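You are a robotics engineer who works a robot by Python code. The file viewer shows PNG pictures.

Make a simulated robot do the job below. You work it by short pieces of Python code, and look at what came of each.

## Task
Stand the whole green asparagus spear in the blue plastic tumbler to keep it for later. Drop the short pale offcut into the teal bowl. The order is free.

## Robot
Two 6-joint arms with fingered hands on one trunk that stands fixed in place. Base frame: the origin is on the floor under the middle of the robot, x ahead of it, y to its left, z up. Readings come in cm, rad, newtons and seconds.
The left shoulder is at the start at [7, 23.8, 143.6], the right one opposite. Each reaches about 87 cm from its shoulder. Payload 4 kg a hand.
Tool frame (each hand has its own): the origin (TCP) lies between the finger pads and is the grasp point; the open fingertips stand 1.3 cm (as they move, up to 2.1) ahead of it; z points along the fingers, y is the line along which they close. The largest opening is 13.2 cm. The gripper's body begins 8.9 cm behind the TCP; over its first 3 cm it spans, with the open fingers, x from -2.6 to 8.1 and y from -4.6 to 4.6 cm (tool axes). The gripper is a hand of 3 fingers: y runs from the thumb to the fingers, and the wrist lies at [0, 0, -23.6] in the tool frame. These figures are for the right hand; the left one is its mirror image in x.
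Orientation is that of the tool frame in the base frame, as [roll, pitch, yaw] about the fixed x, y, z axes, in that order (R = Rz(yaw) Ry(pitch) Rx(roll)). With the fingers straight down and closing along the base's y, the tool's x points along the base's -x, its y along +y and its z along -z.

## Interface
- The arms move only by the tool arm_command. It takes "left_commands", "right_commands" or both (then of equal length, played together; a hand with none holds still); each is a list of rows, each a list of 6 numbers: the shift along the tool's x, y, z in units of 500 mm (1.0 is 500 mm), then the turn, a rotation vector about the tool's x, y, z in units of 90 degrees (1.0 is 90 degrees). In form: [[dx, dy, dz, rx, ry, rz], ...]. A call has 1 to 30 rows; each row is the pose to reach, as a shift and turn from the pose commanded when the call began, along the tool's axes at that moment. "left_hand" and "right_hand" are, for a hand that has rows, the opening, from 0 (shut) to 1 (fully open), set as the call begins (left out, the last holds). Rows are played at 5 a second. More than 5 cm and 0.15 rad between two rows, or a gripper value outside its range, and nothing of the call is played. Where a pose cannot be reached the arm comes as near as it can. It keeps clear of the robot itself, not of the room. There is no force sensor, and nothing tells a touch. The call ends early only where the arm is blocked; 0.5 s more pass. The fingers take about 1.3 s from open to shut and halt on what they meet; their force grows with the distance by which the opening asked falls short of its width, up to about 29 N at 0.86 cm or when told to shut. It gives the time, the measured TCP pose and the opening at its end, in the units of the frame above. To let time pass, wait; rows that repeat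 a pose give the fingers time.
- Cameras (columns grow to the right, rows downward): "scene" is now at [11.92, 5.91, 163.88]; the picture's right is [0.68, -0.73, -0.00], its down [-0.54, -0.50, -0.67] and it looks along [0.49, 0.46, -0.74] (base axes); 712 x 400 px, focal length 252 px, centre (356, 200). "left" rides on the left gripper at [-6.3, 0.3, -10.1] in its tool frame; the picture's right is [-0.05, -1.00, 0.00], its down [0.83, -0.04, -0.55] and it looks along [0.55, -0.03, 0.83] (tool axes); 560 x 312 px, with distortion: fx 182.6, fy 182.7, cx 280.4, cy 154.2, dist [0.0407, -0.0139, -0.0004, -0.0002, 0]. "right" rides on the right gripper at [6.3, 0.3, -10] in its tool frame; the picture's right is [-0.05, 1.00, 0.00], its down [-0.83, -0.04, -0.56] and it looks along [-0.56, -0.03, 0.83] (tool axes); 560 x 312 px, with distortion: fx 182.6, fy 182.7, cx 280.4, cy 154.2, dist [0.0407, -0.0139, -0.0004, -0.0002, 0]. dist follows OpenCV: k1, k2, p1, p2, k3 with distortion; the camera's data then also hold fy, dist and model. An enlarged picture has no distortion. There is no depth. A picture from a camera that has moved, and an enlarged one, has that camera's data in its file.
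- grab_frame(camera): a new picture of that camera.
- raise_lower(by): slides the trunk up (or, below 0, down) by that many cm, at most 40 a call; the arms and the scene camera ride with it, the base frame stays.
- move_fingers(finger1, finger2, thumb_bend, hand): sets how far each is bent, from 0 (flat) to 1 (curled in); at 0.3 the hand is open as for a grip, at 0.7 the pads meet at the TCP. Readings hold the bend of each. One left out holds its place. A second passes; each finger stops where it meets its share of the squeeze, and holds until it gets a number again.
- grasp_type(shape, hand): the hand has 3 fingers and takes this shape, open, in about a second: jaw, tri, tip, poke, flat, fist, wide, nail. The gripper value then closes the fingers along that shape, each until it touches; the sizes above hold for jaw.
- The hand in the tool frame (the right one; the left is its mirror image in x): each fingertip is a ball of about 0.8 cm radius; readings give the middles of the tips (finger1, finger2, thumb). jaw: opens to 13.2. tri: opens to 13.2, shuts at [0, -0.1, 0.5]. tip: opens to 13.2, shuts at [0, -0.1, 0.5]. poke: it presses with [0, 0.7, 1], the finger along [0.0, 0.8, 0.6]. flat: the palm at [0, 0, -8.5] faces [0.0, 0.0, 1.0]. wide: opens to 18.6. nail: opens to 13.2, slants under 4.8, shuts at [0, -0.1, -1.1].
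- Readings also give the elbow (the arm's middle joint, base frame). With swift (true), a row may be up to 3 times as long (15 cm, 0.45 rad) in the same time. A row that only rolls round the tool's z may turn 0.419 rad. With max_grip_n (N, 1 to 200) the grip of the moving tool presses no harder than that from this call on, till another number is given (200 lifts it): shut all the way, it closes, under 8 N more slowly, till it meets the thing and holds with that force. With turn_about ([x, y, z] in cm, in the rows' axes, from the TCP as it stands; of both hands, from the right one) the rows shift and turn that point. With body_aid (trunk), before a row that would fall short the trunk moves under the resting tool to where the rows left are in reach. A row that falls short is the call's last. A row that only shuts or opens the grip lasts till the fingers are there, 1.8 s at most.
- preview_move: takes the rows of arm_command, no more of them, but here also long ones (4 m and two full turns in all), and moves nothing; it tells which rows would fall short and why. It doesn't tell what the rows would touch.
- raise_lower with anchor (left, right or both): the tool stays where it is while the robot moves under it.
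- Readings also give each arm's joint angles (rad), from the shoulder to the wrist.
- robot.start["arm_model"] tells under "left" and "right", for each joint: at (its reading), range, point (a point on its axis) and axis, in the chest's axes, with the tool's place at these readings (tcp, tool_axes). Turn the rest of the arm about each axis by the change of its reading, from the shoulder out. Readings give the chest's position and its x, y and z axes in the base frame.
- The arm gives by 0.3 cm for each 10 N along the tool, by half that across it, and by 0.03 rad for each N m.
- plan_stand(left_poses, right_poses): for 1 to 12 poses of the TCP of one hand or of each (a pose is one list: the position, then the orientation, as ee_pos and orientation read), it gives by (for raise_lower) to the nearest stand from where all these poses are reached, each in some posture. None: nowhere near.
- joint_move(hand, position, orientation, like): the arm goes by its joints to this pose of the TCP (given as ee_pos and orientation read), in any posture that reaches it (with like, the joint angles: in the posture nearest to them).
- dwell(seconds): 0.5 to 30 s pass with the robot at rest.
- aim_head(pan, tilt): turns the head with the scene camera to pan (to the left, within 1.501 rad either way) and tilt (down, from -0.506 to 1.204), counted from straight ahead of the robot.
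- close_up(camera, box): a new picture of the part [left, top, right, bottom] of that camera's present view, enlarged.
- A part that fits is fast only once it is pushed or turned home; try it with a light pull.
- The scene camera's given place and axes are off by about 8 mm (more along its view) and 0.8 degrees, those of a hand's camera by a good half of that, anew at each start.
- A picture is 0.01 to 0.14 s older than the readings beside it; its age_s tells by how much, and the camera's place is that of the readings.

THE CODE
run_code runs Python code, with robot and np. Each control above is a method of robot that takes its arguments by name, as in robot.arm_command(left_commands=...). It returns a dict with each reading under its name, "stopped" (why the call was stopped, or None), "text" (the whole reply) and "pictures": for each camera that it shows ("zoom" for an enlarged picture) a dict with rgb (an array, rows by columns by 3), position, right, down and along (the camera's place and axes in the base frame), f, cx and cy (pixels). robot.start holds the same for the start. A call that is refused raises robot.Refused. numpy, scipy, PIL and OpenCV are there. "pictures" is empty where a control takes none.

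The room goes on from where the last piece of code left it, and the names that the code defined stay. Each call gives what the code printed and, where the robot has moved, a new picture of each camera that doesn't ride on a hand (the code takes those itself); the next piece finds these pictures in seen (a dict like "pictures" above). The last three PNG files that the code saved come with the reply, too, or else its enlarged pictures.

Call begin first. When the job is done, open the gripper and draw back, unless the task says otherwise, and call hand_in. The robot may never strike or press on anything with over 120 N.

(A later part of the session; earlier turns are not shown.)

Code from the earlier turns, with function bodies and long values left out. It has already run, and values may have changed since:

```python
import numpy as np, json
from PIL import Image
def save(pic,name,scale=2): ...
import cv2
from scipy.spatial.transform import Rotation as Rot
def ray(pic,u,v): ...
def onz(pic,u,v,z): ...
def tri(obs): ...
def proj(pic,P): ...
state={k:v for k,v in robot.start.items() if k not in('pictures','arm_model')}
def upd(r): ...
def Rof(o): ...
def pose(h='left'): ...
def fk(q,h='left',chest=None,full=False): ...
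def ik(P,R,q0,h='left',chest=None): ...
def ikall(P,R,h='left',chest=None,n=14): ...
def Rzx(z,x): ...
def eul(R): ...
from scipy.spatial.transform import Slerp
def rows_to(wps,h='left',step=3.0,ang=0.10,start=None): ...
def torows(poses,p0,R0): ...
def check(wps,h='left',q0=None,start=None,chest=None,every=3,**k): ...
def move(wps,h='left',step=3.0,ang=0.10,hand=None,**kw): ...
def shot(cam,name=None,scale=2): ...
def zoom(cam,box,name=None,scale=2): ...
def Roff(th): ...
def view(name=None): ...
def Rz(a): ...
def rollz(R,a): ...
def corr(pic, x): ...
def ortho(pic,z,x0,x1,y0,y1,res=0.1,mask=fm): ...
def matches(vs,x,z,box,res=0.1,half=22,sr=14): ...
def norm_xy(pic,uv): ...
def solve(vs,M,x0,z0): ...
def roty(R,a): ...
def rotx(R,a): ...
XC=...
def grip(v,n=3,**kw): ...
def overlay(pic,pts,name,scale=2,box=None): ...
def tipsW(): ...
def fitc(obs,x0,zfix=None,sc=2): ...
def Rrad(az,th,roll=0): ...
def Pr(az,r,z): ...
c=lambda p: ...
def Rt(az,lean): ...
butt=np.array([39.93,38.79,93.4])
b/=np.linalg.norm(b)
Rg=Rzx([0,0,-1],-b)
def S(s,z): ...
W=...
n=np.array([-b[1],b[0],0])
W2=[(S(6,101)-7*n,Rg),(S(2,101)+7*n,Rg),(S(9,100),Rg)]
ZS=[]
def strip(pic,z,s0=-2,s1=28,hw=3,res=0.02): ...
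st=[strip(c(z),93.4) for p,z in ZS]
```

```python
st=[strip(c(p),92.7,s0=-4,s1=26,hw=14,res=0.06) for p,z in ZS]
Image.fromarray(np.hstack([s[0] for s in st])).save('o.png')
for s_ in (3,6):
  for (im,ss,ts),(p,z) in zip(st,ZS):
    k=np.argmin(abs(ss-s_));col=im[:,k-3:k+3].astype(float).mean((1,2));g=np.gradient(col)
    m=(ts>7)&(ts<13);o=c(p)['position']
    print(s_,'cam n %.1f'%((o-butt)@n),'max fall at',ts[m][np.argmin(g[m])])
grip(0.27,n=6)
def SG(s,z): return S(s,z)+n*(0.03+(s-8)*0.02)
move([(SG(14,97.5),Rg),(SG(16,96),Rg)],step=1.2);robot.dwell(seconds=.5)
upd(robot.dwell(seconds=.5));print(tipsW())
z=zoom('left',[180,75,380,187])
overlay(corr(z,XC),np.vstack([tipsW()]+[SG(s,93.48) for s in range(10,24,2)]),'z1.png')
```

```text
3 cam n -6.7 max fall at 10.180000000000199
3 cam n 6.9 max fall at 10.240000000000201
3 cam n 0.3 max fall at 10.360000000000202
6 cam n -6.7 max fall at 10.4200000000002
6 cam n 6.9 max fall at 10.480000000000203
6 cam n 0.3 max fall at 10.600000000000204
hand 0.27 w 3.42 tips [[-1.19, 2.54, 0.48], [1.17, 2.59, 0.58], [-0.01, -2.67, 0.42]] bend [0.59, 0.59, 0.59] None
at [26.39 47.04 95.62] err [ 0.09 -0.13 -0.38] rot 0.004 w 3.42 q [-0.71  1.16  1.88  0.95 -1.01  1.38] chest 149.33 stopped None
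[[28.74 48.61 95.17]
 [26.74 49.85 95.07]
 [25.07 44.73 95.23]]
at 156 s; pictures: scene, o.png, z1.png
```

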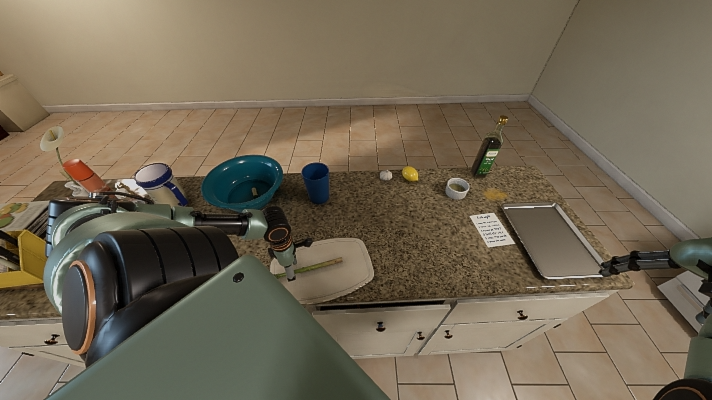

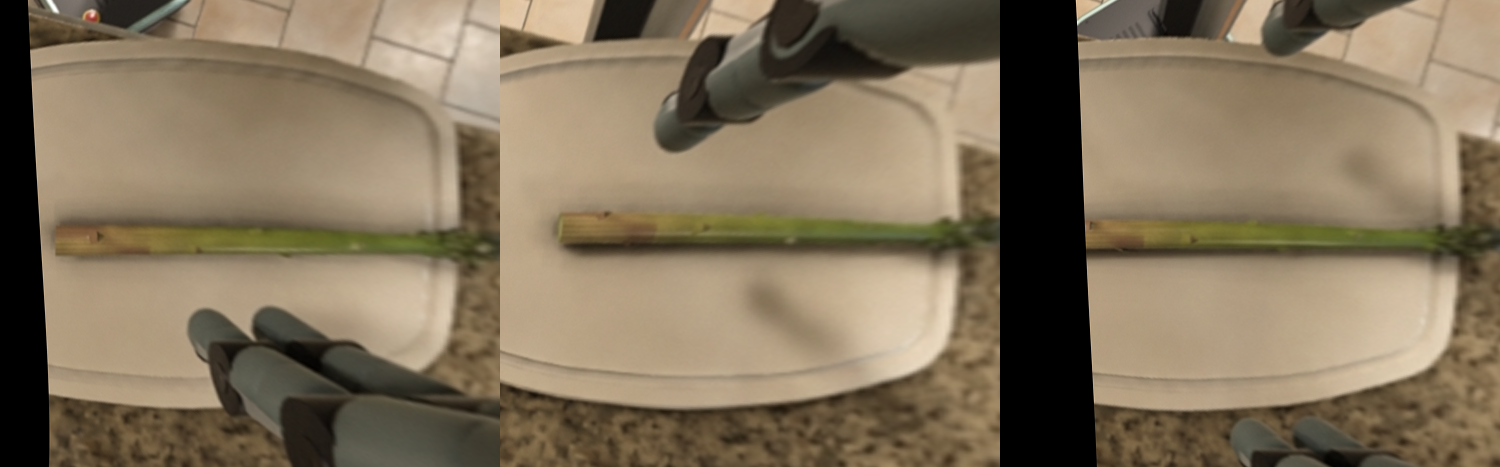

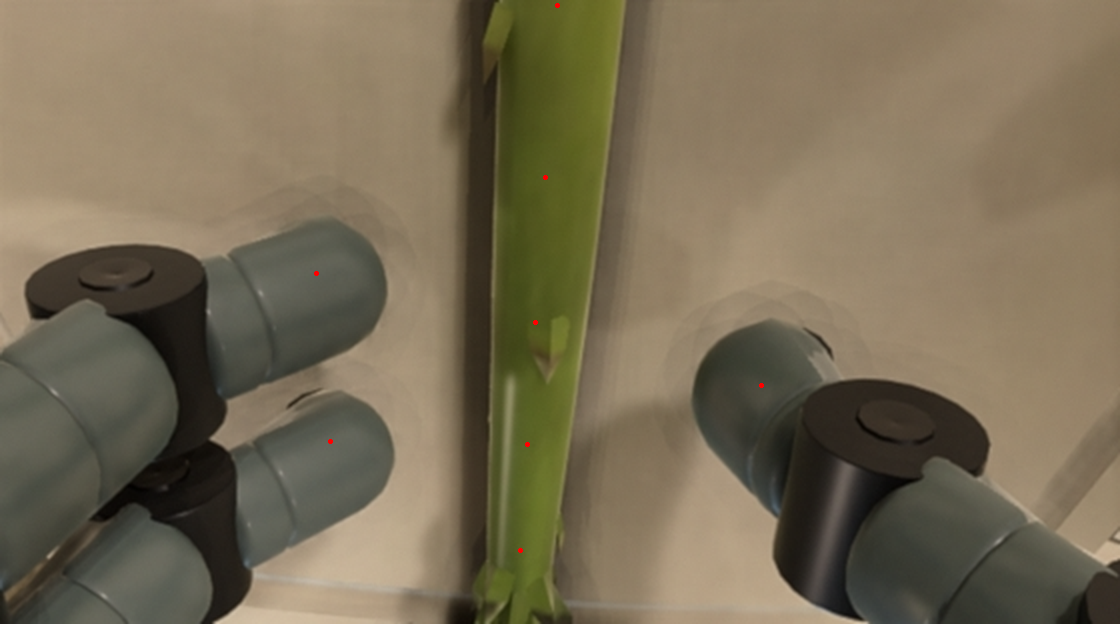

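```python
move([(SG(16,94.7),Rg)],step=0.4);upd(robot.dwell(seconds=.5));print(pose()[0])
move([(SG(16,94.1),Rg)],step=0.3);upd(robot.dwell(seconds=.5));print(pose()[0],tipsW(),state['left_fingertips'])
z=zoom('left',[180,75,380,187])
overlay(corr(z,XC),np.vstack([tipsW()]+[SG(s,93.48) for s in range(10,24,2)]),'z1.png')
zoom('scene',[260,245,330,295],'z2.png',1);
```

```text
at [26.27 47.12 94.72] err [-0.03 -0.05  0.02] rot 0.004 w 3.42 q [-0.68  1.1   1.85  0.93 -1.04  1.33] chest 149.33 stopped None
[26.27 47.12 94.72]
at [26.21 47.38 94.34] err [-0.09  0.21  0.24] rot 0.006 w 3.47 q [-0.66  1.07  1.84  0.91 -1.05  1.29] chest 149.35 stopped None
[26.22 47.38 94.34] [[28.55 48.94 93.86]
 [26.59 50.34 93.84]
 [24.85 45.09 93.92]] [[-1.19, 2.54, 0.48], [1.22, 2.72, 0.51], [-0.01, -2.67, 0.42]]
at 159 s; pictures: scene, z1.png, z2.png
```

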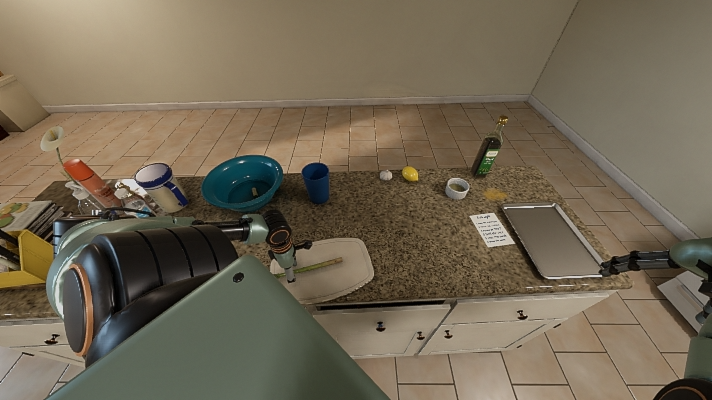

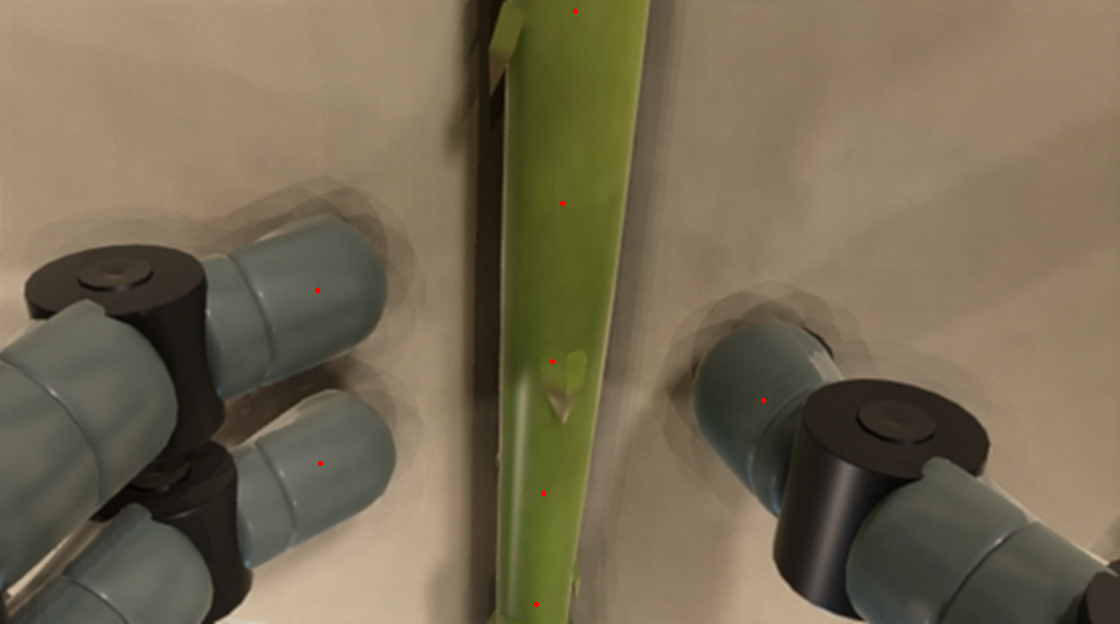

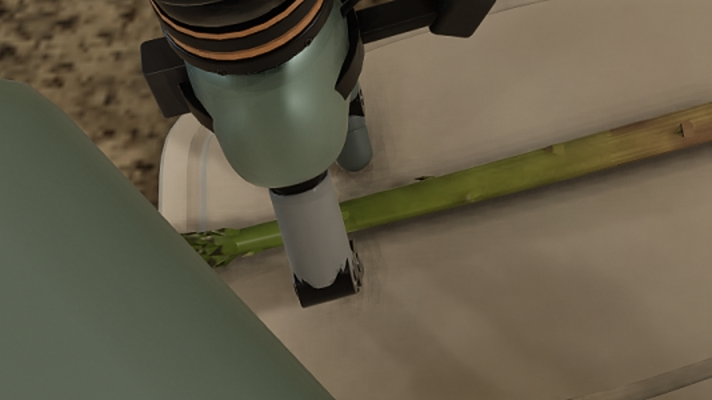

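```python
za=zoom('left',[200,100,360,190])
r=upd(robot.arm_command(left_commands=[[0,-0.15/50,0.15/50,0,0,0]]*3))
print(pose()[0],state['left_fingertips'],state['left_bend'])
zb=zoom('left',[200,100,360,190])
dif=np.abs(za['rgb'].astype(int)-zb['rgb'].astype(int)).sum(2)
Image.fromarray(np.vstack([np.hstack([za['rgb'],zb['rgb']]),np.hstack([np.dstack([np.clip(dif*2,0,255).astype(np.uint8)]*3)]*2)])).save('o.png')
```

```text
[26.33 47.18 94.2 ] [[-1.2, 2.42, 0.53], [1.17, 2.32, 0.37], [-0.03, -2.3, 0.32]] [0.6, 0.61, 0.6]
at 160 s; pictures: scene, o.png
```

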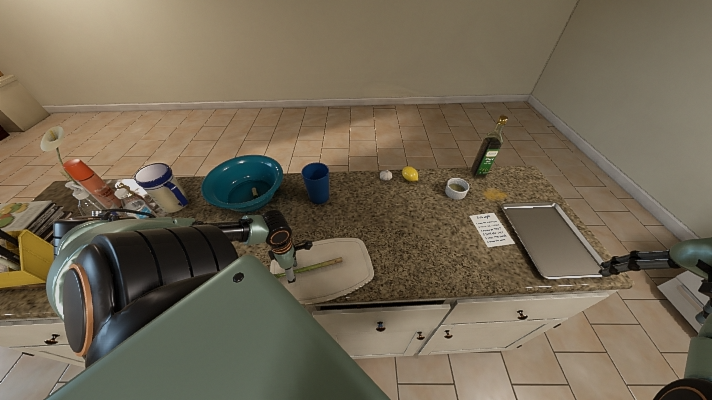

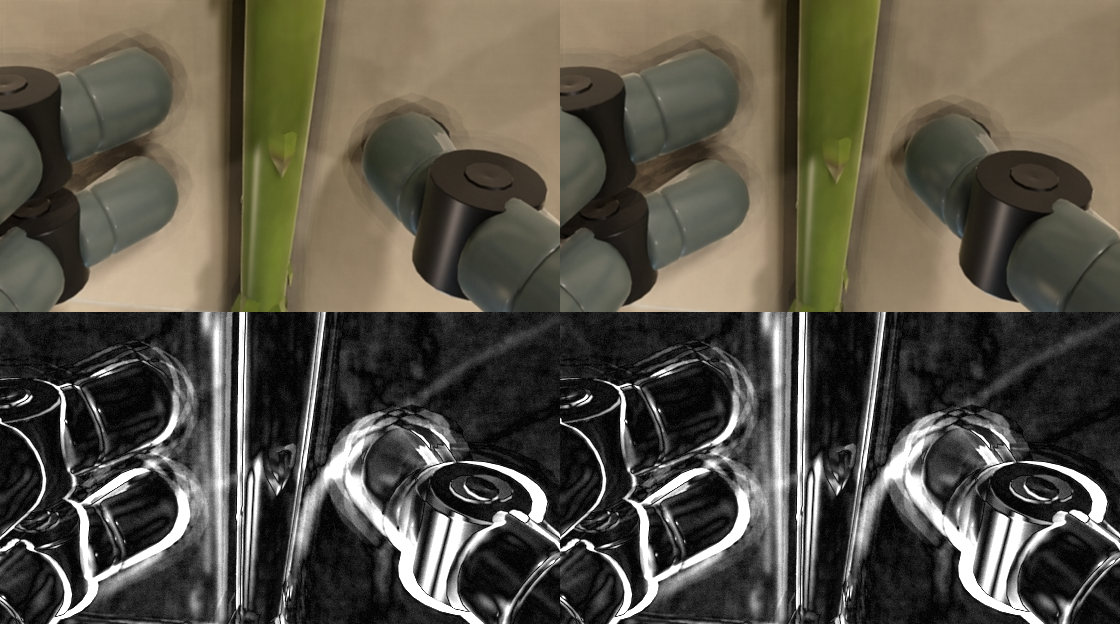

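```python
r=upd(robot.arm_command(left_commands=[[0,0,-0.13/50,0,0,0]]*2))
print(pose()[0],state['left_fingertips'])
grip(0.0,n=8,max_grip_n=7)
print(pose()[0],tipsW())
Zg=zoom('left',[180,75,380,187],'z1.png')
Gp=shot('left','v1.png')
```

```text
[26.13 47.08 94.35] [[-1.13, 2.49, 0.46], [1.27, 2.34, 0.49], [0.08, -2.55, 0.38]]
hand 0.0 w 0.97 tips [[-1.29, 1.18, 0.58], [1.21, 1.13, 0.5], [0.01, -1.24, 0.43]] bend [0.68, 0.68, 0.67] None
[26.13 47.1  94.33] [[27.84 47.44 93.75]
 [25.68 48.69 93.83]
 [25.48 46.04 93.9 ]]
at 162 s; pictures: scene, z1.png, v1.png
```

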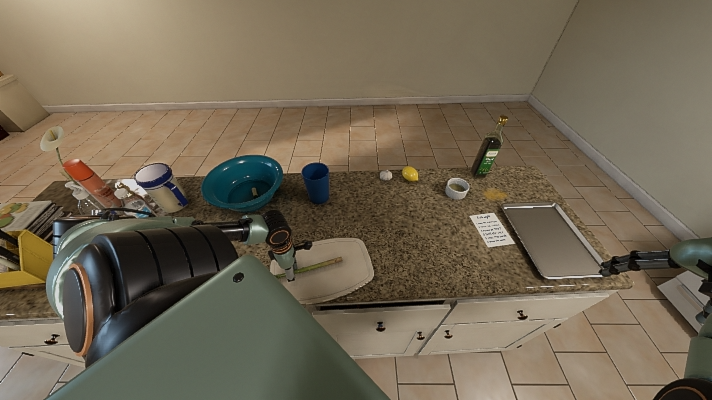

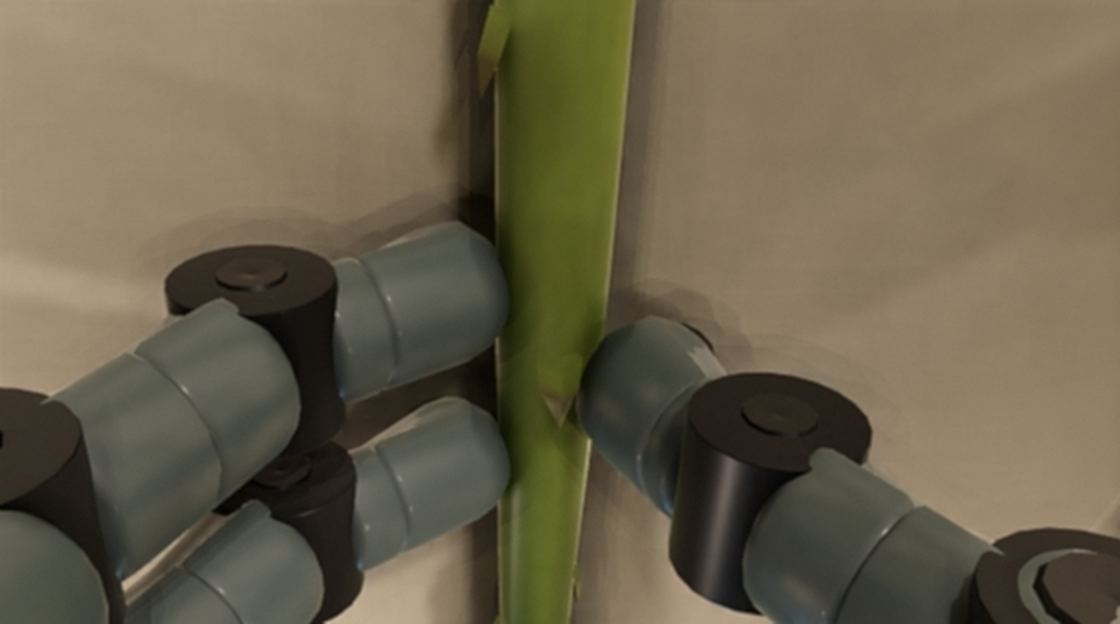

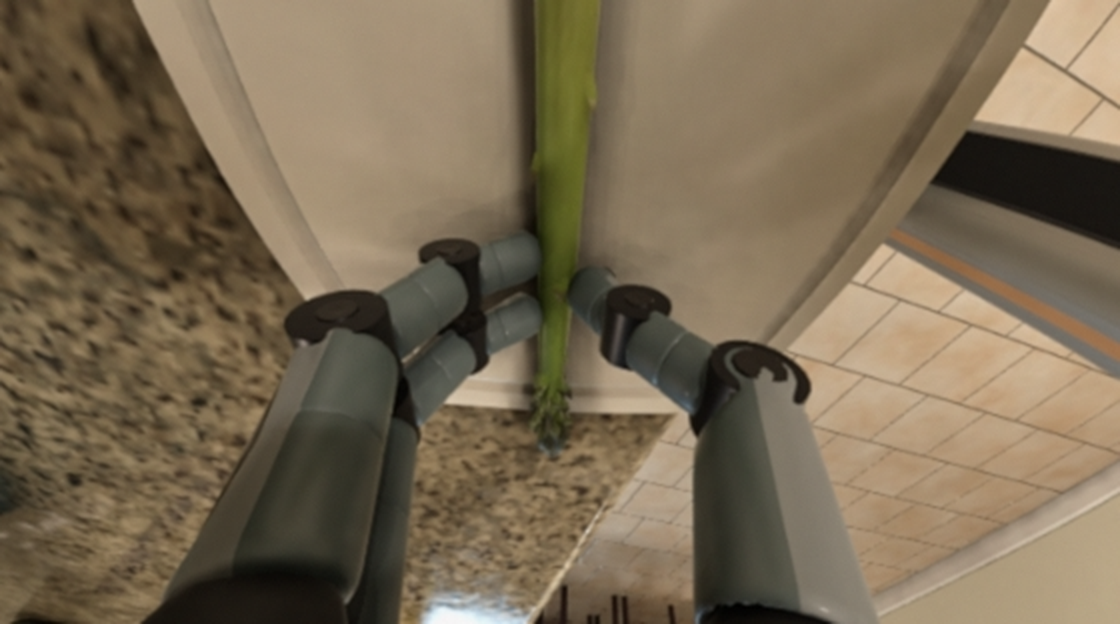

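```python
r=upd(robot.arm_command(left_commands=[[0,0,-0.3*i/50,0,0,0] for i in range(1,6)]))
print(pose()[0],state['left_width'],state['left_fingertips'])
Zh=zoom('left',[180,75,380,187],'z1.png')
Gq=shot('left','v1.png')
zoom('scene',[260,230,380,300],'z2.png',1);
```

```text
[26.14 47.15 95.51] 0.92 [[-1.29, 1.18, 0.58], [1.21, 1.13, 0.5], [0.01, -1.24, 0.43]]
at 164 s; pictures: scene, z1.png, v1.png, z2.png
```

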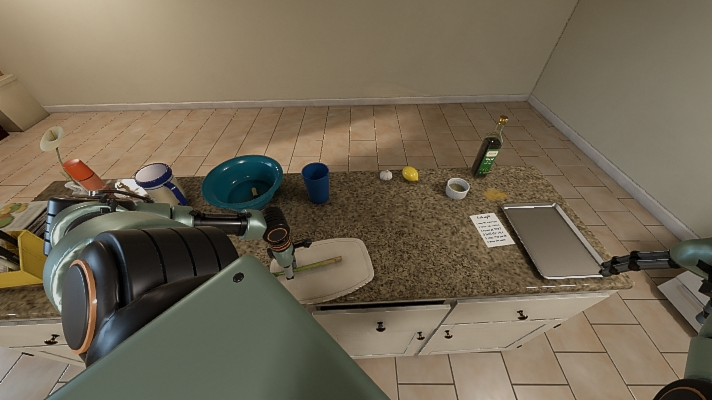

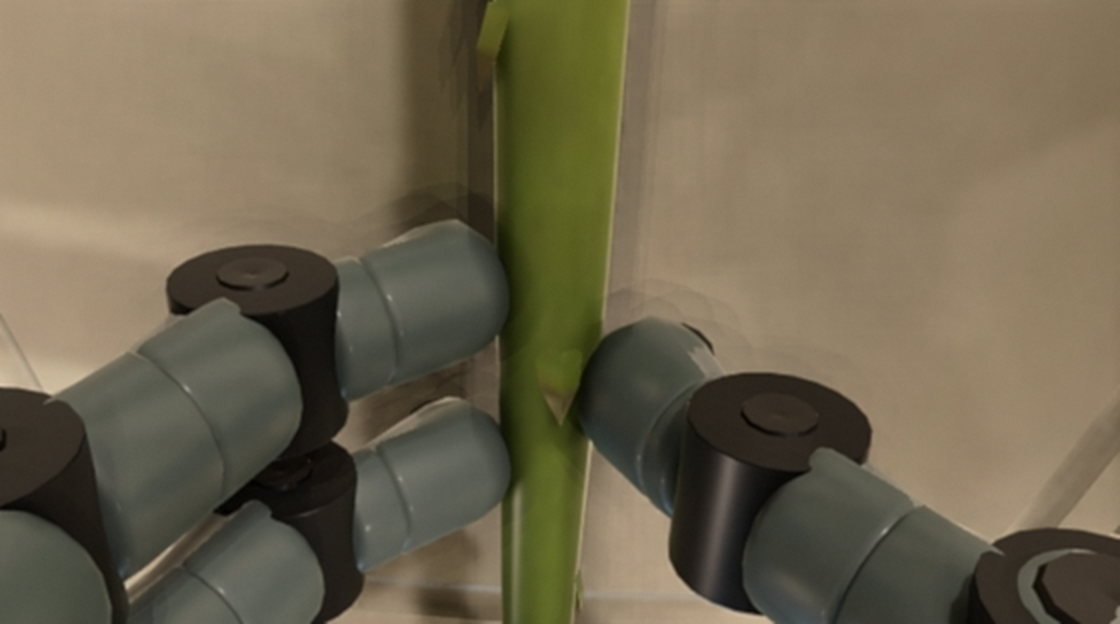

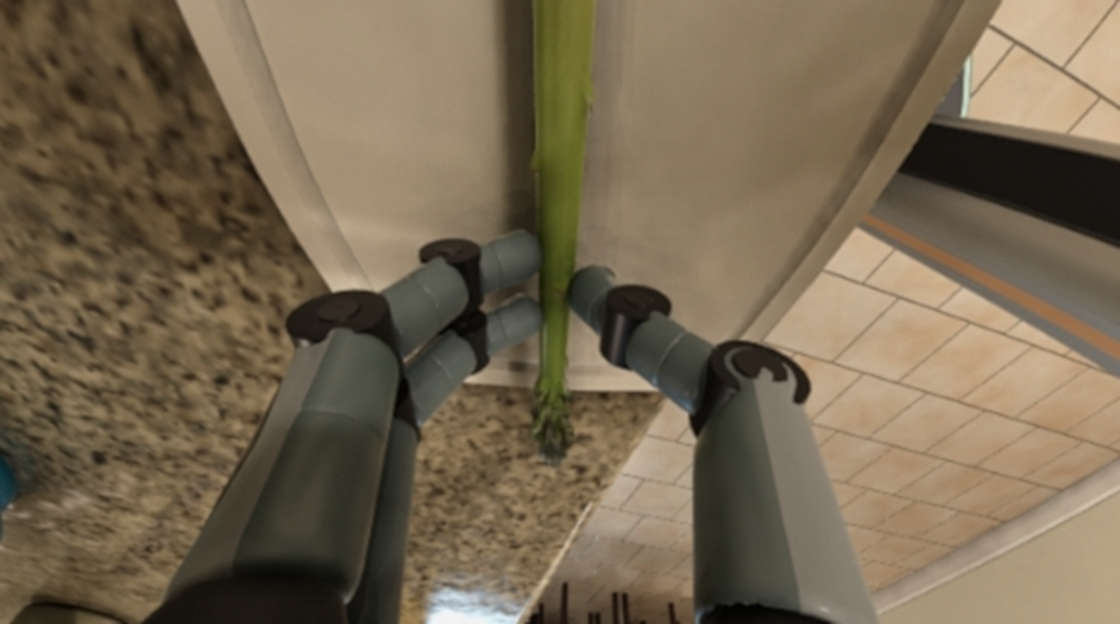

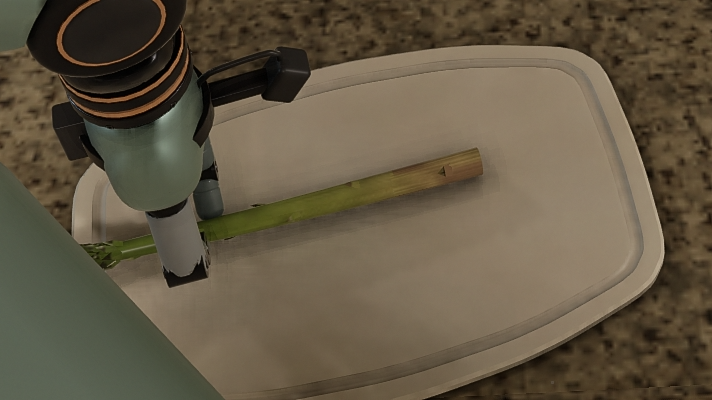

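```python
r=upd(robot.arm_command(left_commands=[[0,0,0.3*i/50,0,0,0] for i in range(1,6)]+[[0,0,1.5/50,0,0,0]]*2))
print(pose()[0],state['left_width'])
grip(0.25,n=6)
move([(SG(15,96.3),Rg),(SG(12,98),Rg)],step=0.8)
upd(robot.grasp_type(shape='nail',hand='left'))
grip(0.2,n=8)
move([(SG(15,95.5),Rg)],step=0.8);upd(robot.dwell(seconds=.5))
z=zoom('left',[180,90,380,202])
overlay(corr(z,XC),np.vstack([tipsW()]+[SG(s,93.48) for s in range(10,24,2)]),'z1.png')
shot('left','v1.png');
```

```text
[26.24 47.1  94.26] 0.93
hand 0.25 w 3.34 tips [[-1.25, 2.51, 0.55], [1.27, 2.47, 0.51], [0.04, -2.41, 0.41]] bend [0.6, 0.6, 0.6] None
at [29.62 45.19 97.99] err [-0.07  0.14 -0.01] rot 0.006 w 3.47 q [-0.56  1.08  1.92  0.93 -1.19  1.36] chest 149.27 stopped None
hand 0.2 w 2.83 tips [[-1.16, 2.17, -1.13], [1.23, 2.18, -1.09], [-0.08, -2.3, -1.13]] bend [0.67, 0.67, 0.51] None
at [27.27 46.52 95.29] err [ 0.12 -0.12 -0.21] rot 0.005 w 2.83 q [-0.63  1.07  1.87  0.92 -1.1   1.33] chest 149.27 stopped None
at 176 s; pictures: scene, z1.png, v1.png
```

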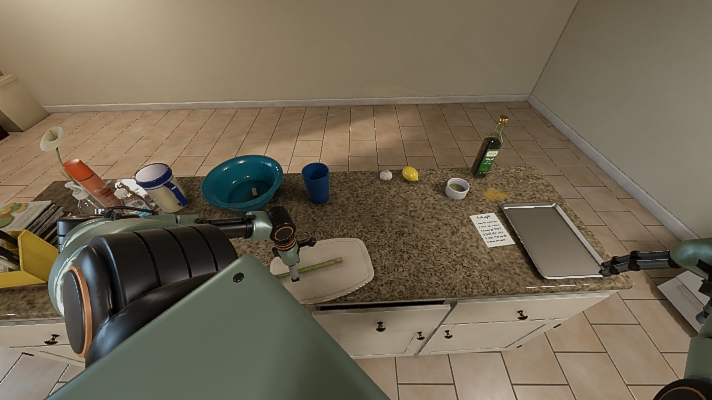

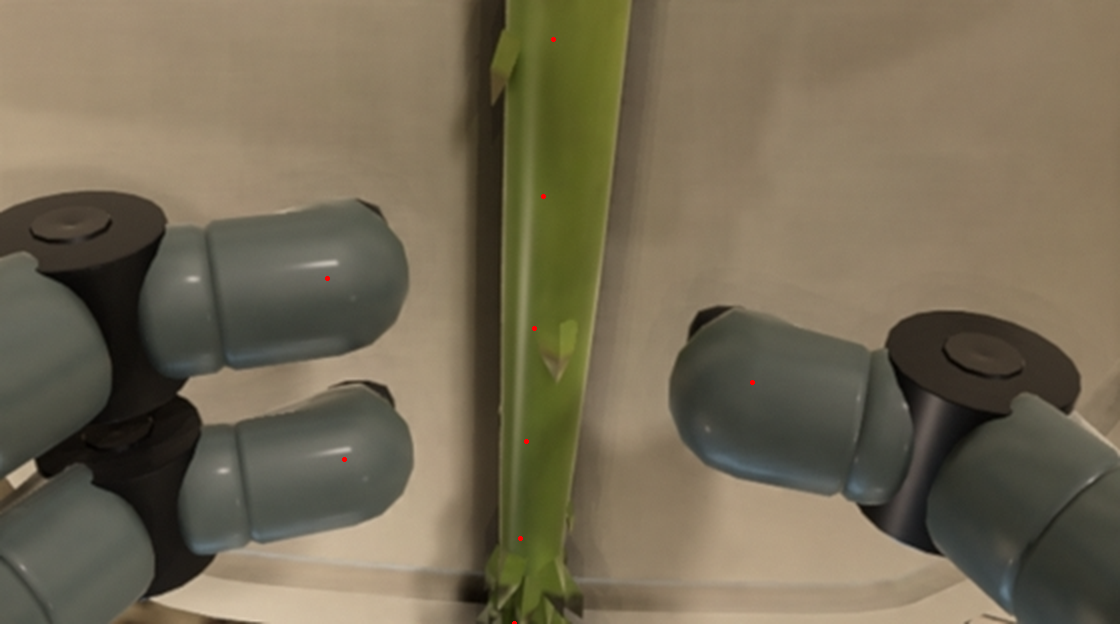

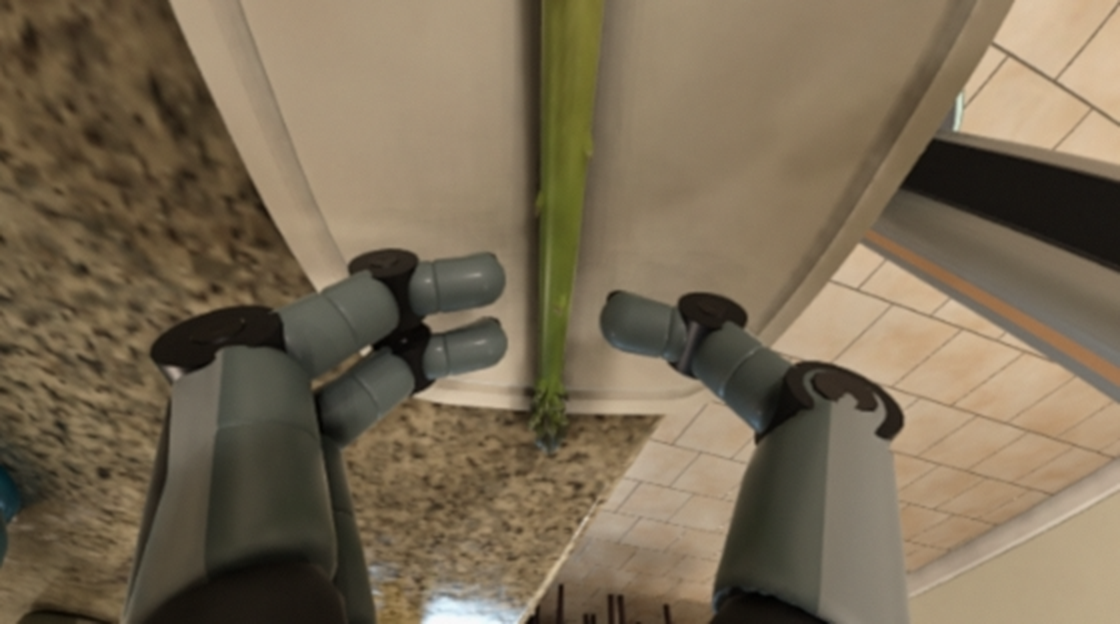

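```python
move([(SG(15,93.2)-0.1*n,Rg)],step=0.5);upd(robot.dwell(seconds=.5));print(pose()[0],state['left_fingertips'])
def fing(z):
    g=cv2.cvtColor(z['rgb'],cv2.COLOR_RGB2GRAY).astype(np.float32);return g
z0=zoom('left',[180,90,380,202]);g0=fing(z0)
boxes=[(40,100,190,180),(90,200,200,265),(350,165,500,240)]
def shifts(z):
    g=fing(z);o=[]
    for x0,y0,x1,y1 in boxes:
        r=cv2.matchTemplate(g[y0-15:y1+15,x0-20:x1+20],g0[y0:y1,x0:x1],cv2.TM_CCOEFF_NORMED);a,b_=cv2.minMaxLoc(r)[3];o.append((a-20,b_-15))
    return o
for i in range(8):
    upd(robot.arm_command(left_commands=[[0,0,0.13/50,0,0,0]]*2))
    z=zoom('left',[180,90,380,202]);sh=shifts(z);print(pose()[0],sh,state['left_fingertips'])
    if sum(max(abs(a),abs(b_))>=2 for a,b_ in sh)>=2: break
save(z,'z1.png')
```

```text
at [27.07 46.52 93.24] err [-0.03 -0.04  0.04] rot 0.005 w 2.83 q [-0.59  0.96  1.8   0.86 -1.13  1.25] chest 149.27 stopped None
[27.08 46.52 93.27] [[-1.16, 2.17, -1.13], [1.23, 2.18, -1.09], [-0.08, -2.3, -1.13]]
[27.09 46.73 93.05] [(0, 0), (0, 0), (0, 0)] [[-1.16, 2.17, -1.13], [1.23, 2.18, -1.09], [-0.08, -2.3, -1.13]]
[27.07 46.68 93.02] [(0, 0), (0, 0), (0, 0)] [[-1.16, 2.17, -1.13], [1.23, 2.18, -1.09], [-0.08, -2.3, -1.13]]
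[27.06 46.81 92.99] [(0, 0), (0, 0), (0, 0)] [[-1.16, 2.17, -1.13], [1.23, 2.18, -1.09], [-0.08, -2.3, -1.13]]
[26.93 46.84 92.74] [(0, 0), (0, 0), (0, 0)] [[-1.16, 2.17, -1.13], [1.23, 2.18, -1.09], [-0.08, -2.3, -1.13]]
[26.96 46.86 92.71] [(0, 0), (0, 0), (0, 0)] [[-1.16, 2.17, -1.13], [1.23, 2.18, -1.09], [-0.08, -2.3, -1.13]]
[26.89 46.7  92.52] [(1, 0), (1, 1), (0, 0)] [[-1.16, 2.17, -1.13], [1.24, 2.06, -1.08], [-0.08, -2.3, -1.13]]
[26.94 46.52 92.42] [(12, 3), (13, 5), (-15, 3)] [[-1.27, 1.77, -1.19], [1.2, 1.76, -1.15], [-0.04, -2.02, -1.29]]
at 182 s; pictures: scene, z1.png
```

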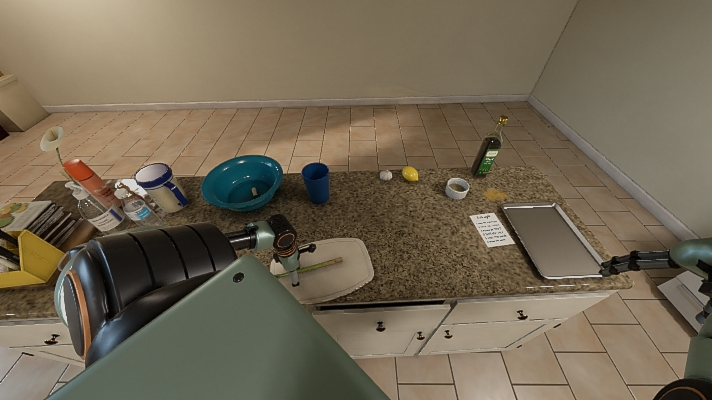

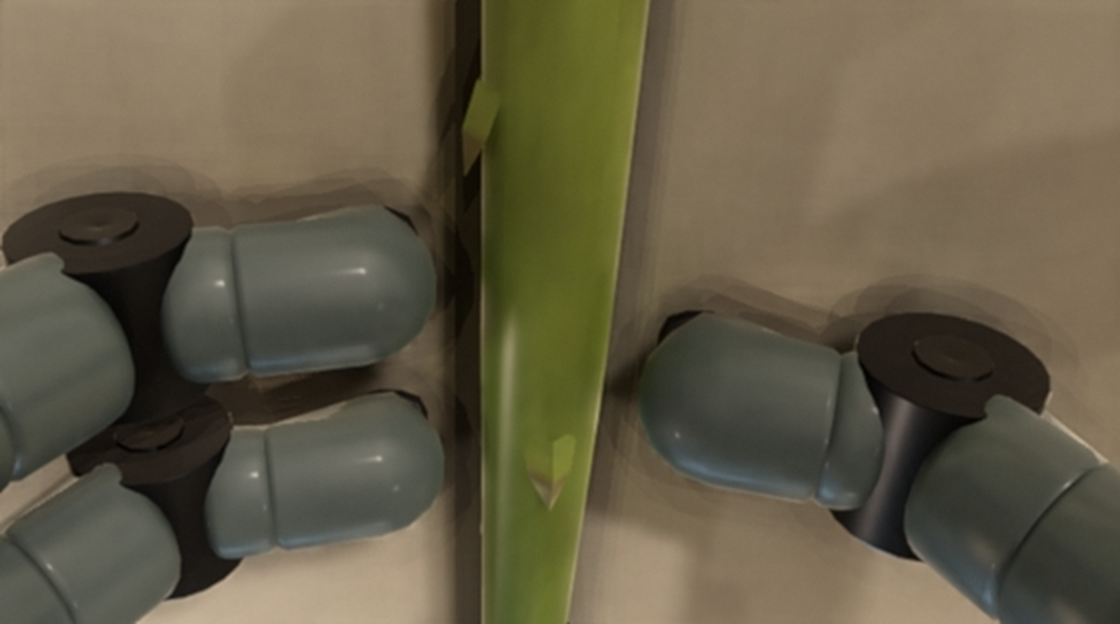

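```python
grip(0.0,n=6,max_grip_n=10)
print(pose()[0])
Ga=shot('left');Za=zoom('left',[230,130,330,250]);Sa=zoom('scene',[260,230,380,300])
r=upd(robot.arm_command(left_commands=[[0,0,-0.4*i/50,0,0,0] for i in range(1,7)]))
print(pose()[0],state['left_width'],state['left_fingertips'])
Gb=shot('left');Zb=zoom('left',[230,130,330,250]);Sb=zoom('scene',[260,230,380,300])
Image.fromarray(np.vstack([np.hstack([Ga['rgb'],Gb['rgb']]),np.hstack([Za['rgb'],Zb['rgb']])])).save('o.png')
Image.fromarray(np.hstack([Sa['rgb'],Sb['rgb']])).save('o2.png')
```

```text
hand 0.0 w 1.01 tips [[-1.21, 1.15, -1.24], [1.23, 1.18, -1.14], [0.03, -1.3, -1.42]] bend [0.73, 0.73, 0.9] None
[26.93 46.55 92.43]
[26.97 46.51 94.79] 0.88 [[-1.2, 1.12, -1.08], [1.16, 1.06, -1.19], [0.08, -1.31, -1.31]]
at 185 s; pictures: scene, o.png, o2.png
```

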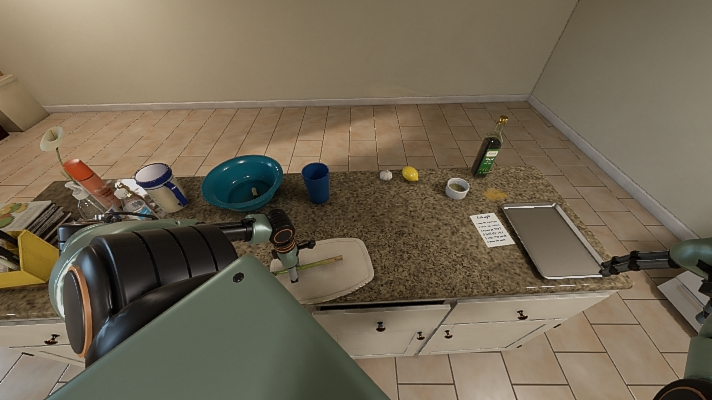

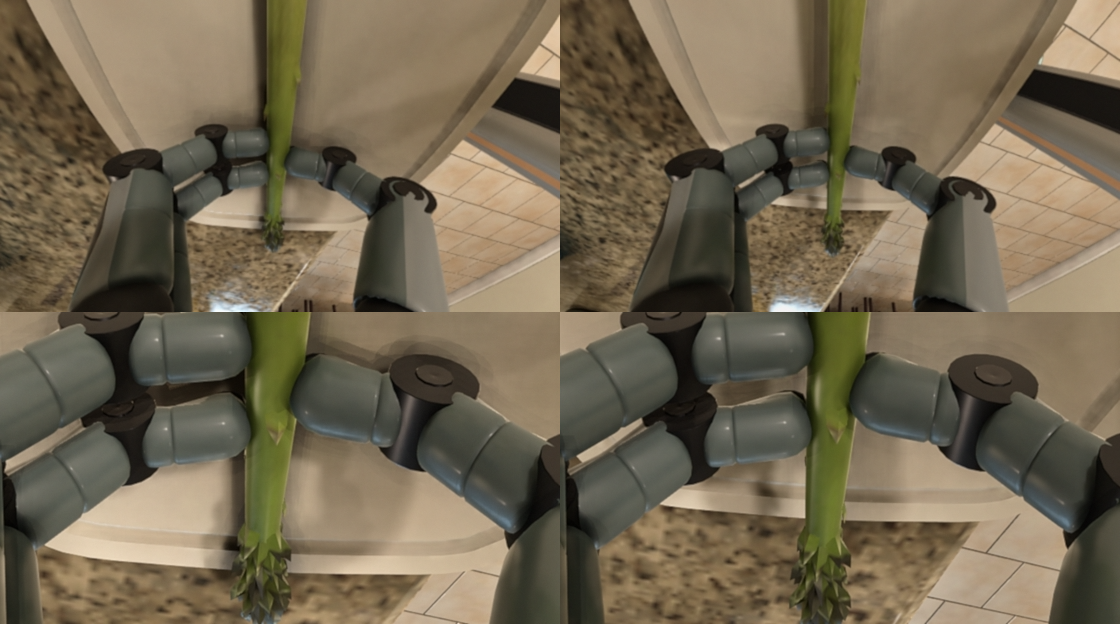

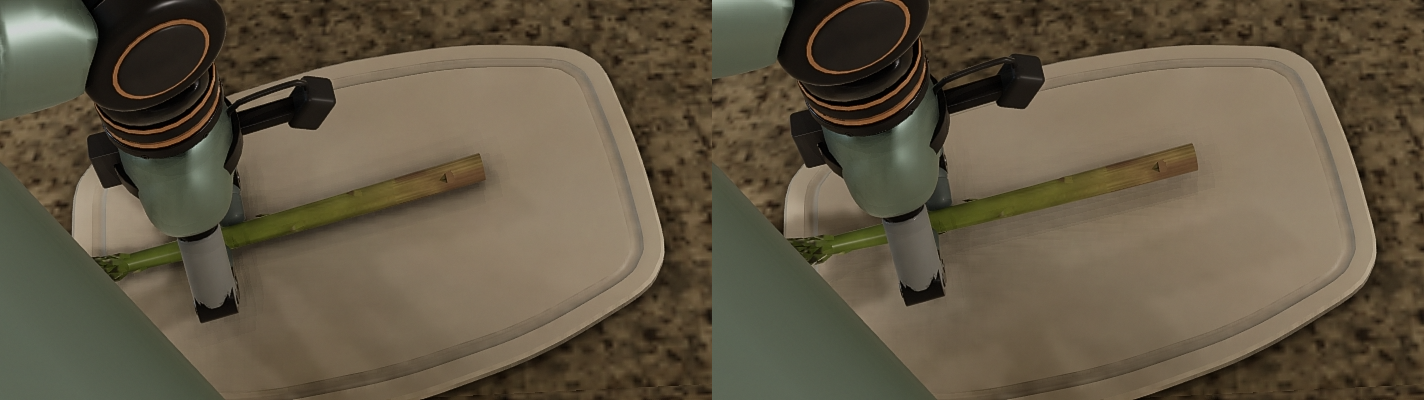

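```python
upd(robot.dwell(seconds=3))
Sc=zoom('scene',[260,230,380,300]);Zc=zoom('left',[230,130,330,250])
Image.fromarray(np.hstack([Sb['rgb'],Sc['rgb']])).save('o2.png')
Image.fromarray(np.hstack([Zb['rgb'],Zc['rgb']])).save('o.png')
def RT(az,lean):
    a=np.radians(az);t=np.radians(lean);d=np.array([np.cos(a),np.sin(a),0])
    return Rzx(d*np.cos(t)-np.array([0,0,1])*np.sin(t),[0,0,1])
sl=Slerp([0,1],Rot.from_matrix([Rg,RT(42,10)]))
Rm=lambda t: sl(t).as_matrix()
BT=np.array([-15.2,0,-0.6]);TT=np.array([10.8,0,-1.5])
W=[(S(11,98),Rg),(S(5,103),Rg),([43,42,110],Rm(0.2)),([48,46,116],Rm(0.5)),([52,53,122],Rm(0.8)),([54,59,126],Rm(1))]
check(W,every=3,step=2,ang=0.08)
for p,R in rows_to(W,step=4,ang=0.2): print(p,'butt',p+R@BT,'tip',p+R@TT)
```

```text
0 [28.16 45.83 95.85] q [-0.57  1.01  1.86  0.89 -1.17  1.3 ] err 0.00 dq 0.07 elb [  0.25  51.08 133.48] wr [ 28.19  45.81 119.48]
3 [31.78 43.67 99.25] q [-0.43  0.96  1.92  0.87 -1.36  1.32] err 0.00 dq 0.07 elb [  1.99  50.19 131.49] wr [ 31.79  43.67 122.88]
6 [ 35.64  41.36 103.  ] q [-0.24  0.86  1.95  0.82 -1.58  1.31] err 0.00 dq 0.08 elb [  4.72  48.08 128.26] wr [ 35.65  41.36 126.63]
9 [ 39.32  41.68 106.5 ] q [-0.04  0.66  1.96  0.53 -1.87  1.08] err 0.00 dq 0.11 elb [  8.77  43.52 123.94] wr [ 39.41  37.95 129.83]
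12 [ 43.  42. 110.] q [ 0.11  0.49  1.94  0.19 -2.01  0.76] err 0.38 dq 0.11 elb [ 12.85  38.83 121.5 ] wr [ 42.4   34.86 132.25]
13 [ 43.56  42.44 110.67] q [ 0.12  0.46  1.94  0.1  -2.01  0.67] err 0.52 dq 0.09 elb [ 13.25  37.93 121.12] wr [ 42.63  34.18 132.39]
14 [ 44.11  42.89 111.33] q [ 0.13  0.42  1.94  0.   -2.01  0.58] err 0.46 dq 0.10 elb [ 13.71  36.94 120.76] wr [ 42.9   33.44 132.59]
15 [ 44.67  43.33 112.  ] q [ 0.15  0.39  1.94 -0.09 -2.01  0.48] err 0.21 dq 0.09 elb [ 14.19  36.   120.47] wr [ 43.16  32.73 132.9 ]
18 [ 46.33  44.67 114.  ] q [ 0.16  0.32  1.95 -0.31 -1.94  0.24] err 0.00 dq 0.08 elb [ 14.75  34.01 119.85] wr [ 43.36  31.18 133.18]
21 [ 48.  46. 116.] q [ 0.15  0.29  1.96 -0.46 -1.83  0.04] err 0.00 dq 0.06 elb [ 14.52  32.88 119.43] wr [ 43.08  30.26 132.92]
24 [ 49.33  48.33 118.  ] q [ 0.11  0.33  1.98 -0.51 -1.7  -0.1 ] err 0.00 dq 0.05 elb [ 13.32  34.25 119.59] wr [ 42.13  31.04 132.4 ]
27 [ 50.67  50.67 120.  ] q [ 0.06  0.42  2.   -0.51 -1.55 -0.2 ] err 0.00 dq 0.05 elb [ 11.71  36.79 120.29] wr [ 40.97  32.59 131.73]
30 [ 52.  53. 122.] q [-0.    0.54  2.01 -0.48 -1.4  -0.25] err 0.00 dq 0.05 elb [  9.85  40.45 121.94] wr [ 39.7   34.96 131.04]
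33 [ 53.  56. 124.] q [-0.1   0.76  2.   -0.42 -1.24 -0.21] err 0.00 dq 0.08 elb [  7.58  45.87 125.88] wr [ 38.13  38.8  130.45]
36 [ 54.  59. 126.] q [-0.22  1.01  1.95 -0.4  -1.06 -0.09] err 0.00 dq 0.09 elb [  6.02  51.06 132.15] wr [ 36.71  43.42 130.1 ]
[28.74 45.49 96.39] butt [41.8  37.7  96.97] tip [19.47 51.01 97.9 ]
[30.49 44.44 98.  ] butt [43.53 36.63 98.6 ] tip [21.23 49.99 99.5 ]
[ 33.07  42.9  100.5 ] butt [ 46.11  35.09 101.1 ] tip [ 23.8   48.45 102.  ]
[ 35.64  41.36 103.  ] butt [ 48.68  33.55 103.6 ] tip [ 26.37  46.91 104.5 ]
[ 38.09  41.57 105.33] butt [ 50.28  32.47 104.91] tip [ 29.45  47.83 107.55]
[ 40.55  41.79 107.67] butt [ 51.74  31.6  106.11] tip [ 32.59  48.62 110.66]
[ 43.  42. 110.] butt [ 53.1   30.97 107.22] tip [ 35.79  49.24 113.81]
[ 44.25  43.   111.5 ] butt [ 53.01  31.31 107.26] tip [ 37.93  50.51 116.26]
[ 45.5  44.  113. ] butt [ 52.84  31.98 107.26] tip [ 40.11  51.55 118.72]
[ 46.75  45.   114.5 ] butt [ 52.65  32.99 107.26] tip [ 42.28  52.38 121.16]
[ 48.  46. 116.] butt [ 52.45  34.35 107.3 ] tip [ 44.43  53.   123.56]
[ 49.    47.75 117.5 ] butt [ 52.05  36.78 107.41] tip [ 46.29  54.16 125.89]
[ 50.   49.5 119. ] butt [ 51.73  39.53 107.64] tip [ 48.08  55.13 128.14]
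[ 51.    51.25 120.5 ] butt [ 51.53  42.56 108.02] tip [ 49.78  55.94 130.27]
[ 52.  53. 122.] butt [ 51.48  45.85 108.58] tip [ 51.37  56.61 132.27]
[ 52.67  55.   123.33] butt [ 51.36  49.39 109.25] tip [ 52.45  57.55 133.93]
[ 53.33  57.   124.67] butt [ 51.39  53.07 110.1 ] tip [ 53.43  58.43 135.48]
[ 54.  59. 126.] butt [ 51.6   56.84 111.14] tip [ 54.3   59.27 136.9 ]
at 188 s; pictures: scene, o2.png, o.png
```

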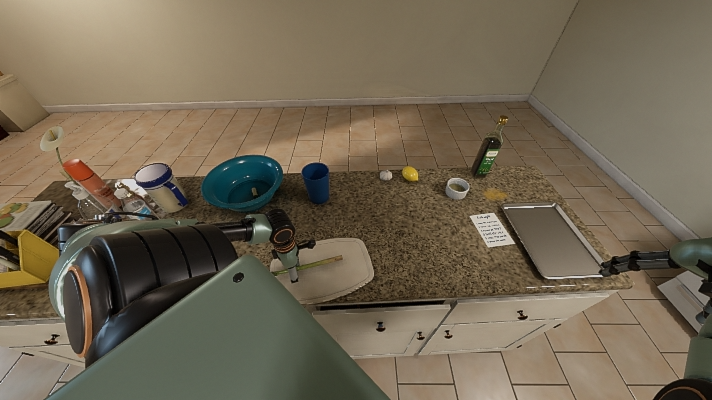

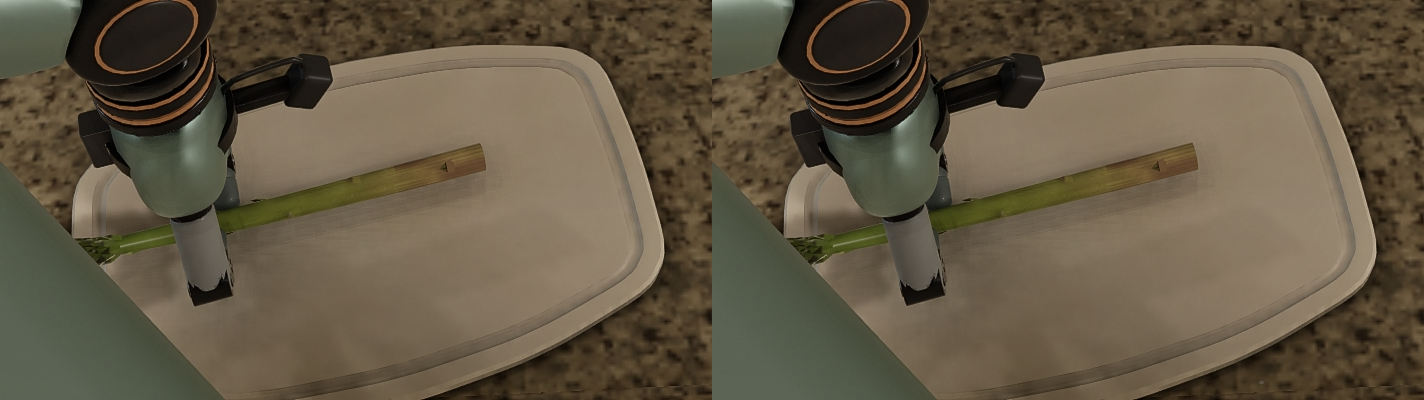

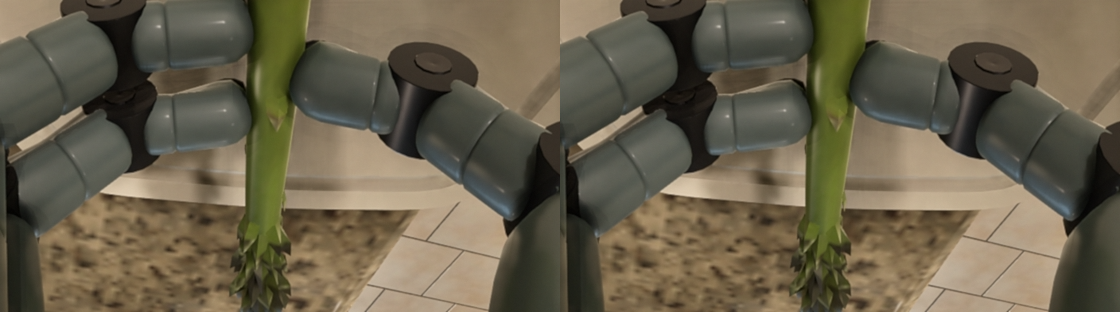

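```python
W=[(S(11,98),Rg),(S(5,101.5),Rg),([43,43,105.5],Rm(0.2)),([49,47,112],Rm(0.5)),([52,53,120],Rm(0.8)),([54,59,126],Rm(1))]
check(W,every=4,step=2,ang=0.08)
ps=rows_to(W[:4],step=1.6,ang=0.07);print(len(ps))
print(robot.preview_move(left_commands=torows(ps[:30],*pose()))['text'])
move(W[:4],step=1.6,ang=0.07)
shot('left','v1.png');zoom('scene',[270,150,430,270],'z1.png',1);
```

```text
0 [28.16 45.83 95.85] q [-0.57  1.01  1.86  0.89 -1.17  1.3 ] err 0.00 dq 0.07 elb [  0.25  51.08 133.48] wr [ 28.19  45.81 119.48]
4 [33.07 42.9  99.75] q [-0.36  0.9   1.91  0.83 -1.43  1.3 ] err 0.00 dq 0.07 elb [  2.63  49.01 129.71] wr [ 33.08  42.9  123.38]
8 [ 38.09  41.91 102.83] q [-0.12  0.68  1.9   0.58 -1.74  1.12] err 0.00 dq 0.10 elb [  6.93  44.01 124.25] wr [ 38.22  39.42 126.33]
12 [ 43.   43.  105.5] q [ 0.07  0.46  1.84  0.15 -1.88  0.75] err 0.00 dq 0.11 elb [ 11.79  38.11 120.92] wr [ 42.6   35.67 127.96]
16 [ 45.67  44.78 108.39] q [ 0.12  0.36  1.84 -0.16 -1.86  0.43] err 0.00 dq 0.08 elb [ 13.43  35.09 119.92] wr [ 43.77  33.14 128.86]
20 [ 48.33  46.56 111.28] q [ 0.13  0.29  1.85 -0.41 -1.75  0.16] err 0.00 dq 0.06 elb [ 13.95  33.14 119.37] wr [ 44.1   31.49 128.99]
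24 [ 50.    49.   114.67] q [ 0.09  0.32  1.89 -0.52 -1.6  -0.04] err 0.00 dq 0.04 elb [ 12.71  33.96 119.36] wr [ 42.8   31.7  129.07]
28 [ 51.33  51.67 118.22] q [ 0.02  0.43  1.95 -0.53 -1.44 -0.18] err 0.00 dq 0.04 elb [ 10.54  37.18 120.29] wr [ 40.77  33.51 129.05]
32 [ 52.67  55.   122.  ] q [-0.07  0.65  1.98 -0.47 -1.26 -0.22] err 0.00 dq 0.07 elb [  8.    43.34 123.75] wr [ 38.65  37.43 129.29]
36 [ 54.  59. 126.] q [-0.22  1.01  1.95 -0.4  -1.06 -0.09] err 0.00 dq 0.10 elb [  6.02  51.06 132.15] wr [ 36.71  43.42 130.1 ]
26
every row is in reach
left fingertips at the last pose, as now bent (base frame): [[50.0, 45.5, 112.6], [49.3, 47.3, 114.1], [47.4, 46.1, 112.6]]
at [ 48.91  46.98 112.12] err [-0.09 -0.02  0.12] rot 0.007 w 0.83 q [ 0.12  0.3   1.88 -0.44 -1.72  0.1 ] chest 149.24 stopped None
at 194 s; pictures: scene, v1.png, z1.png
```

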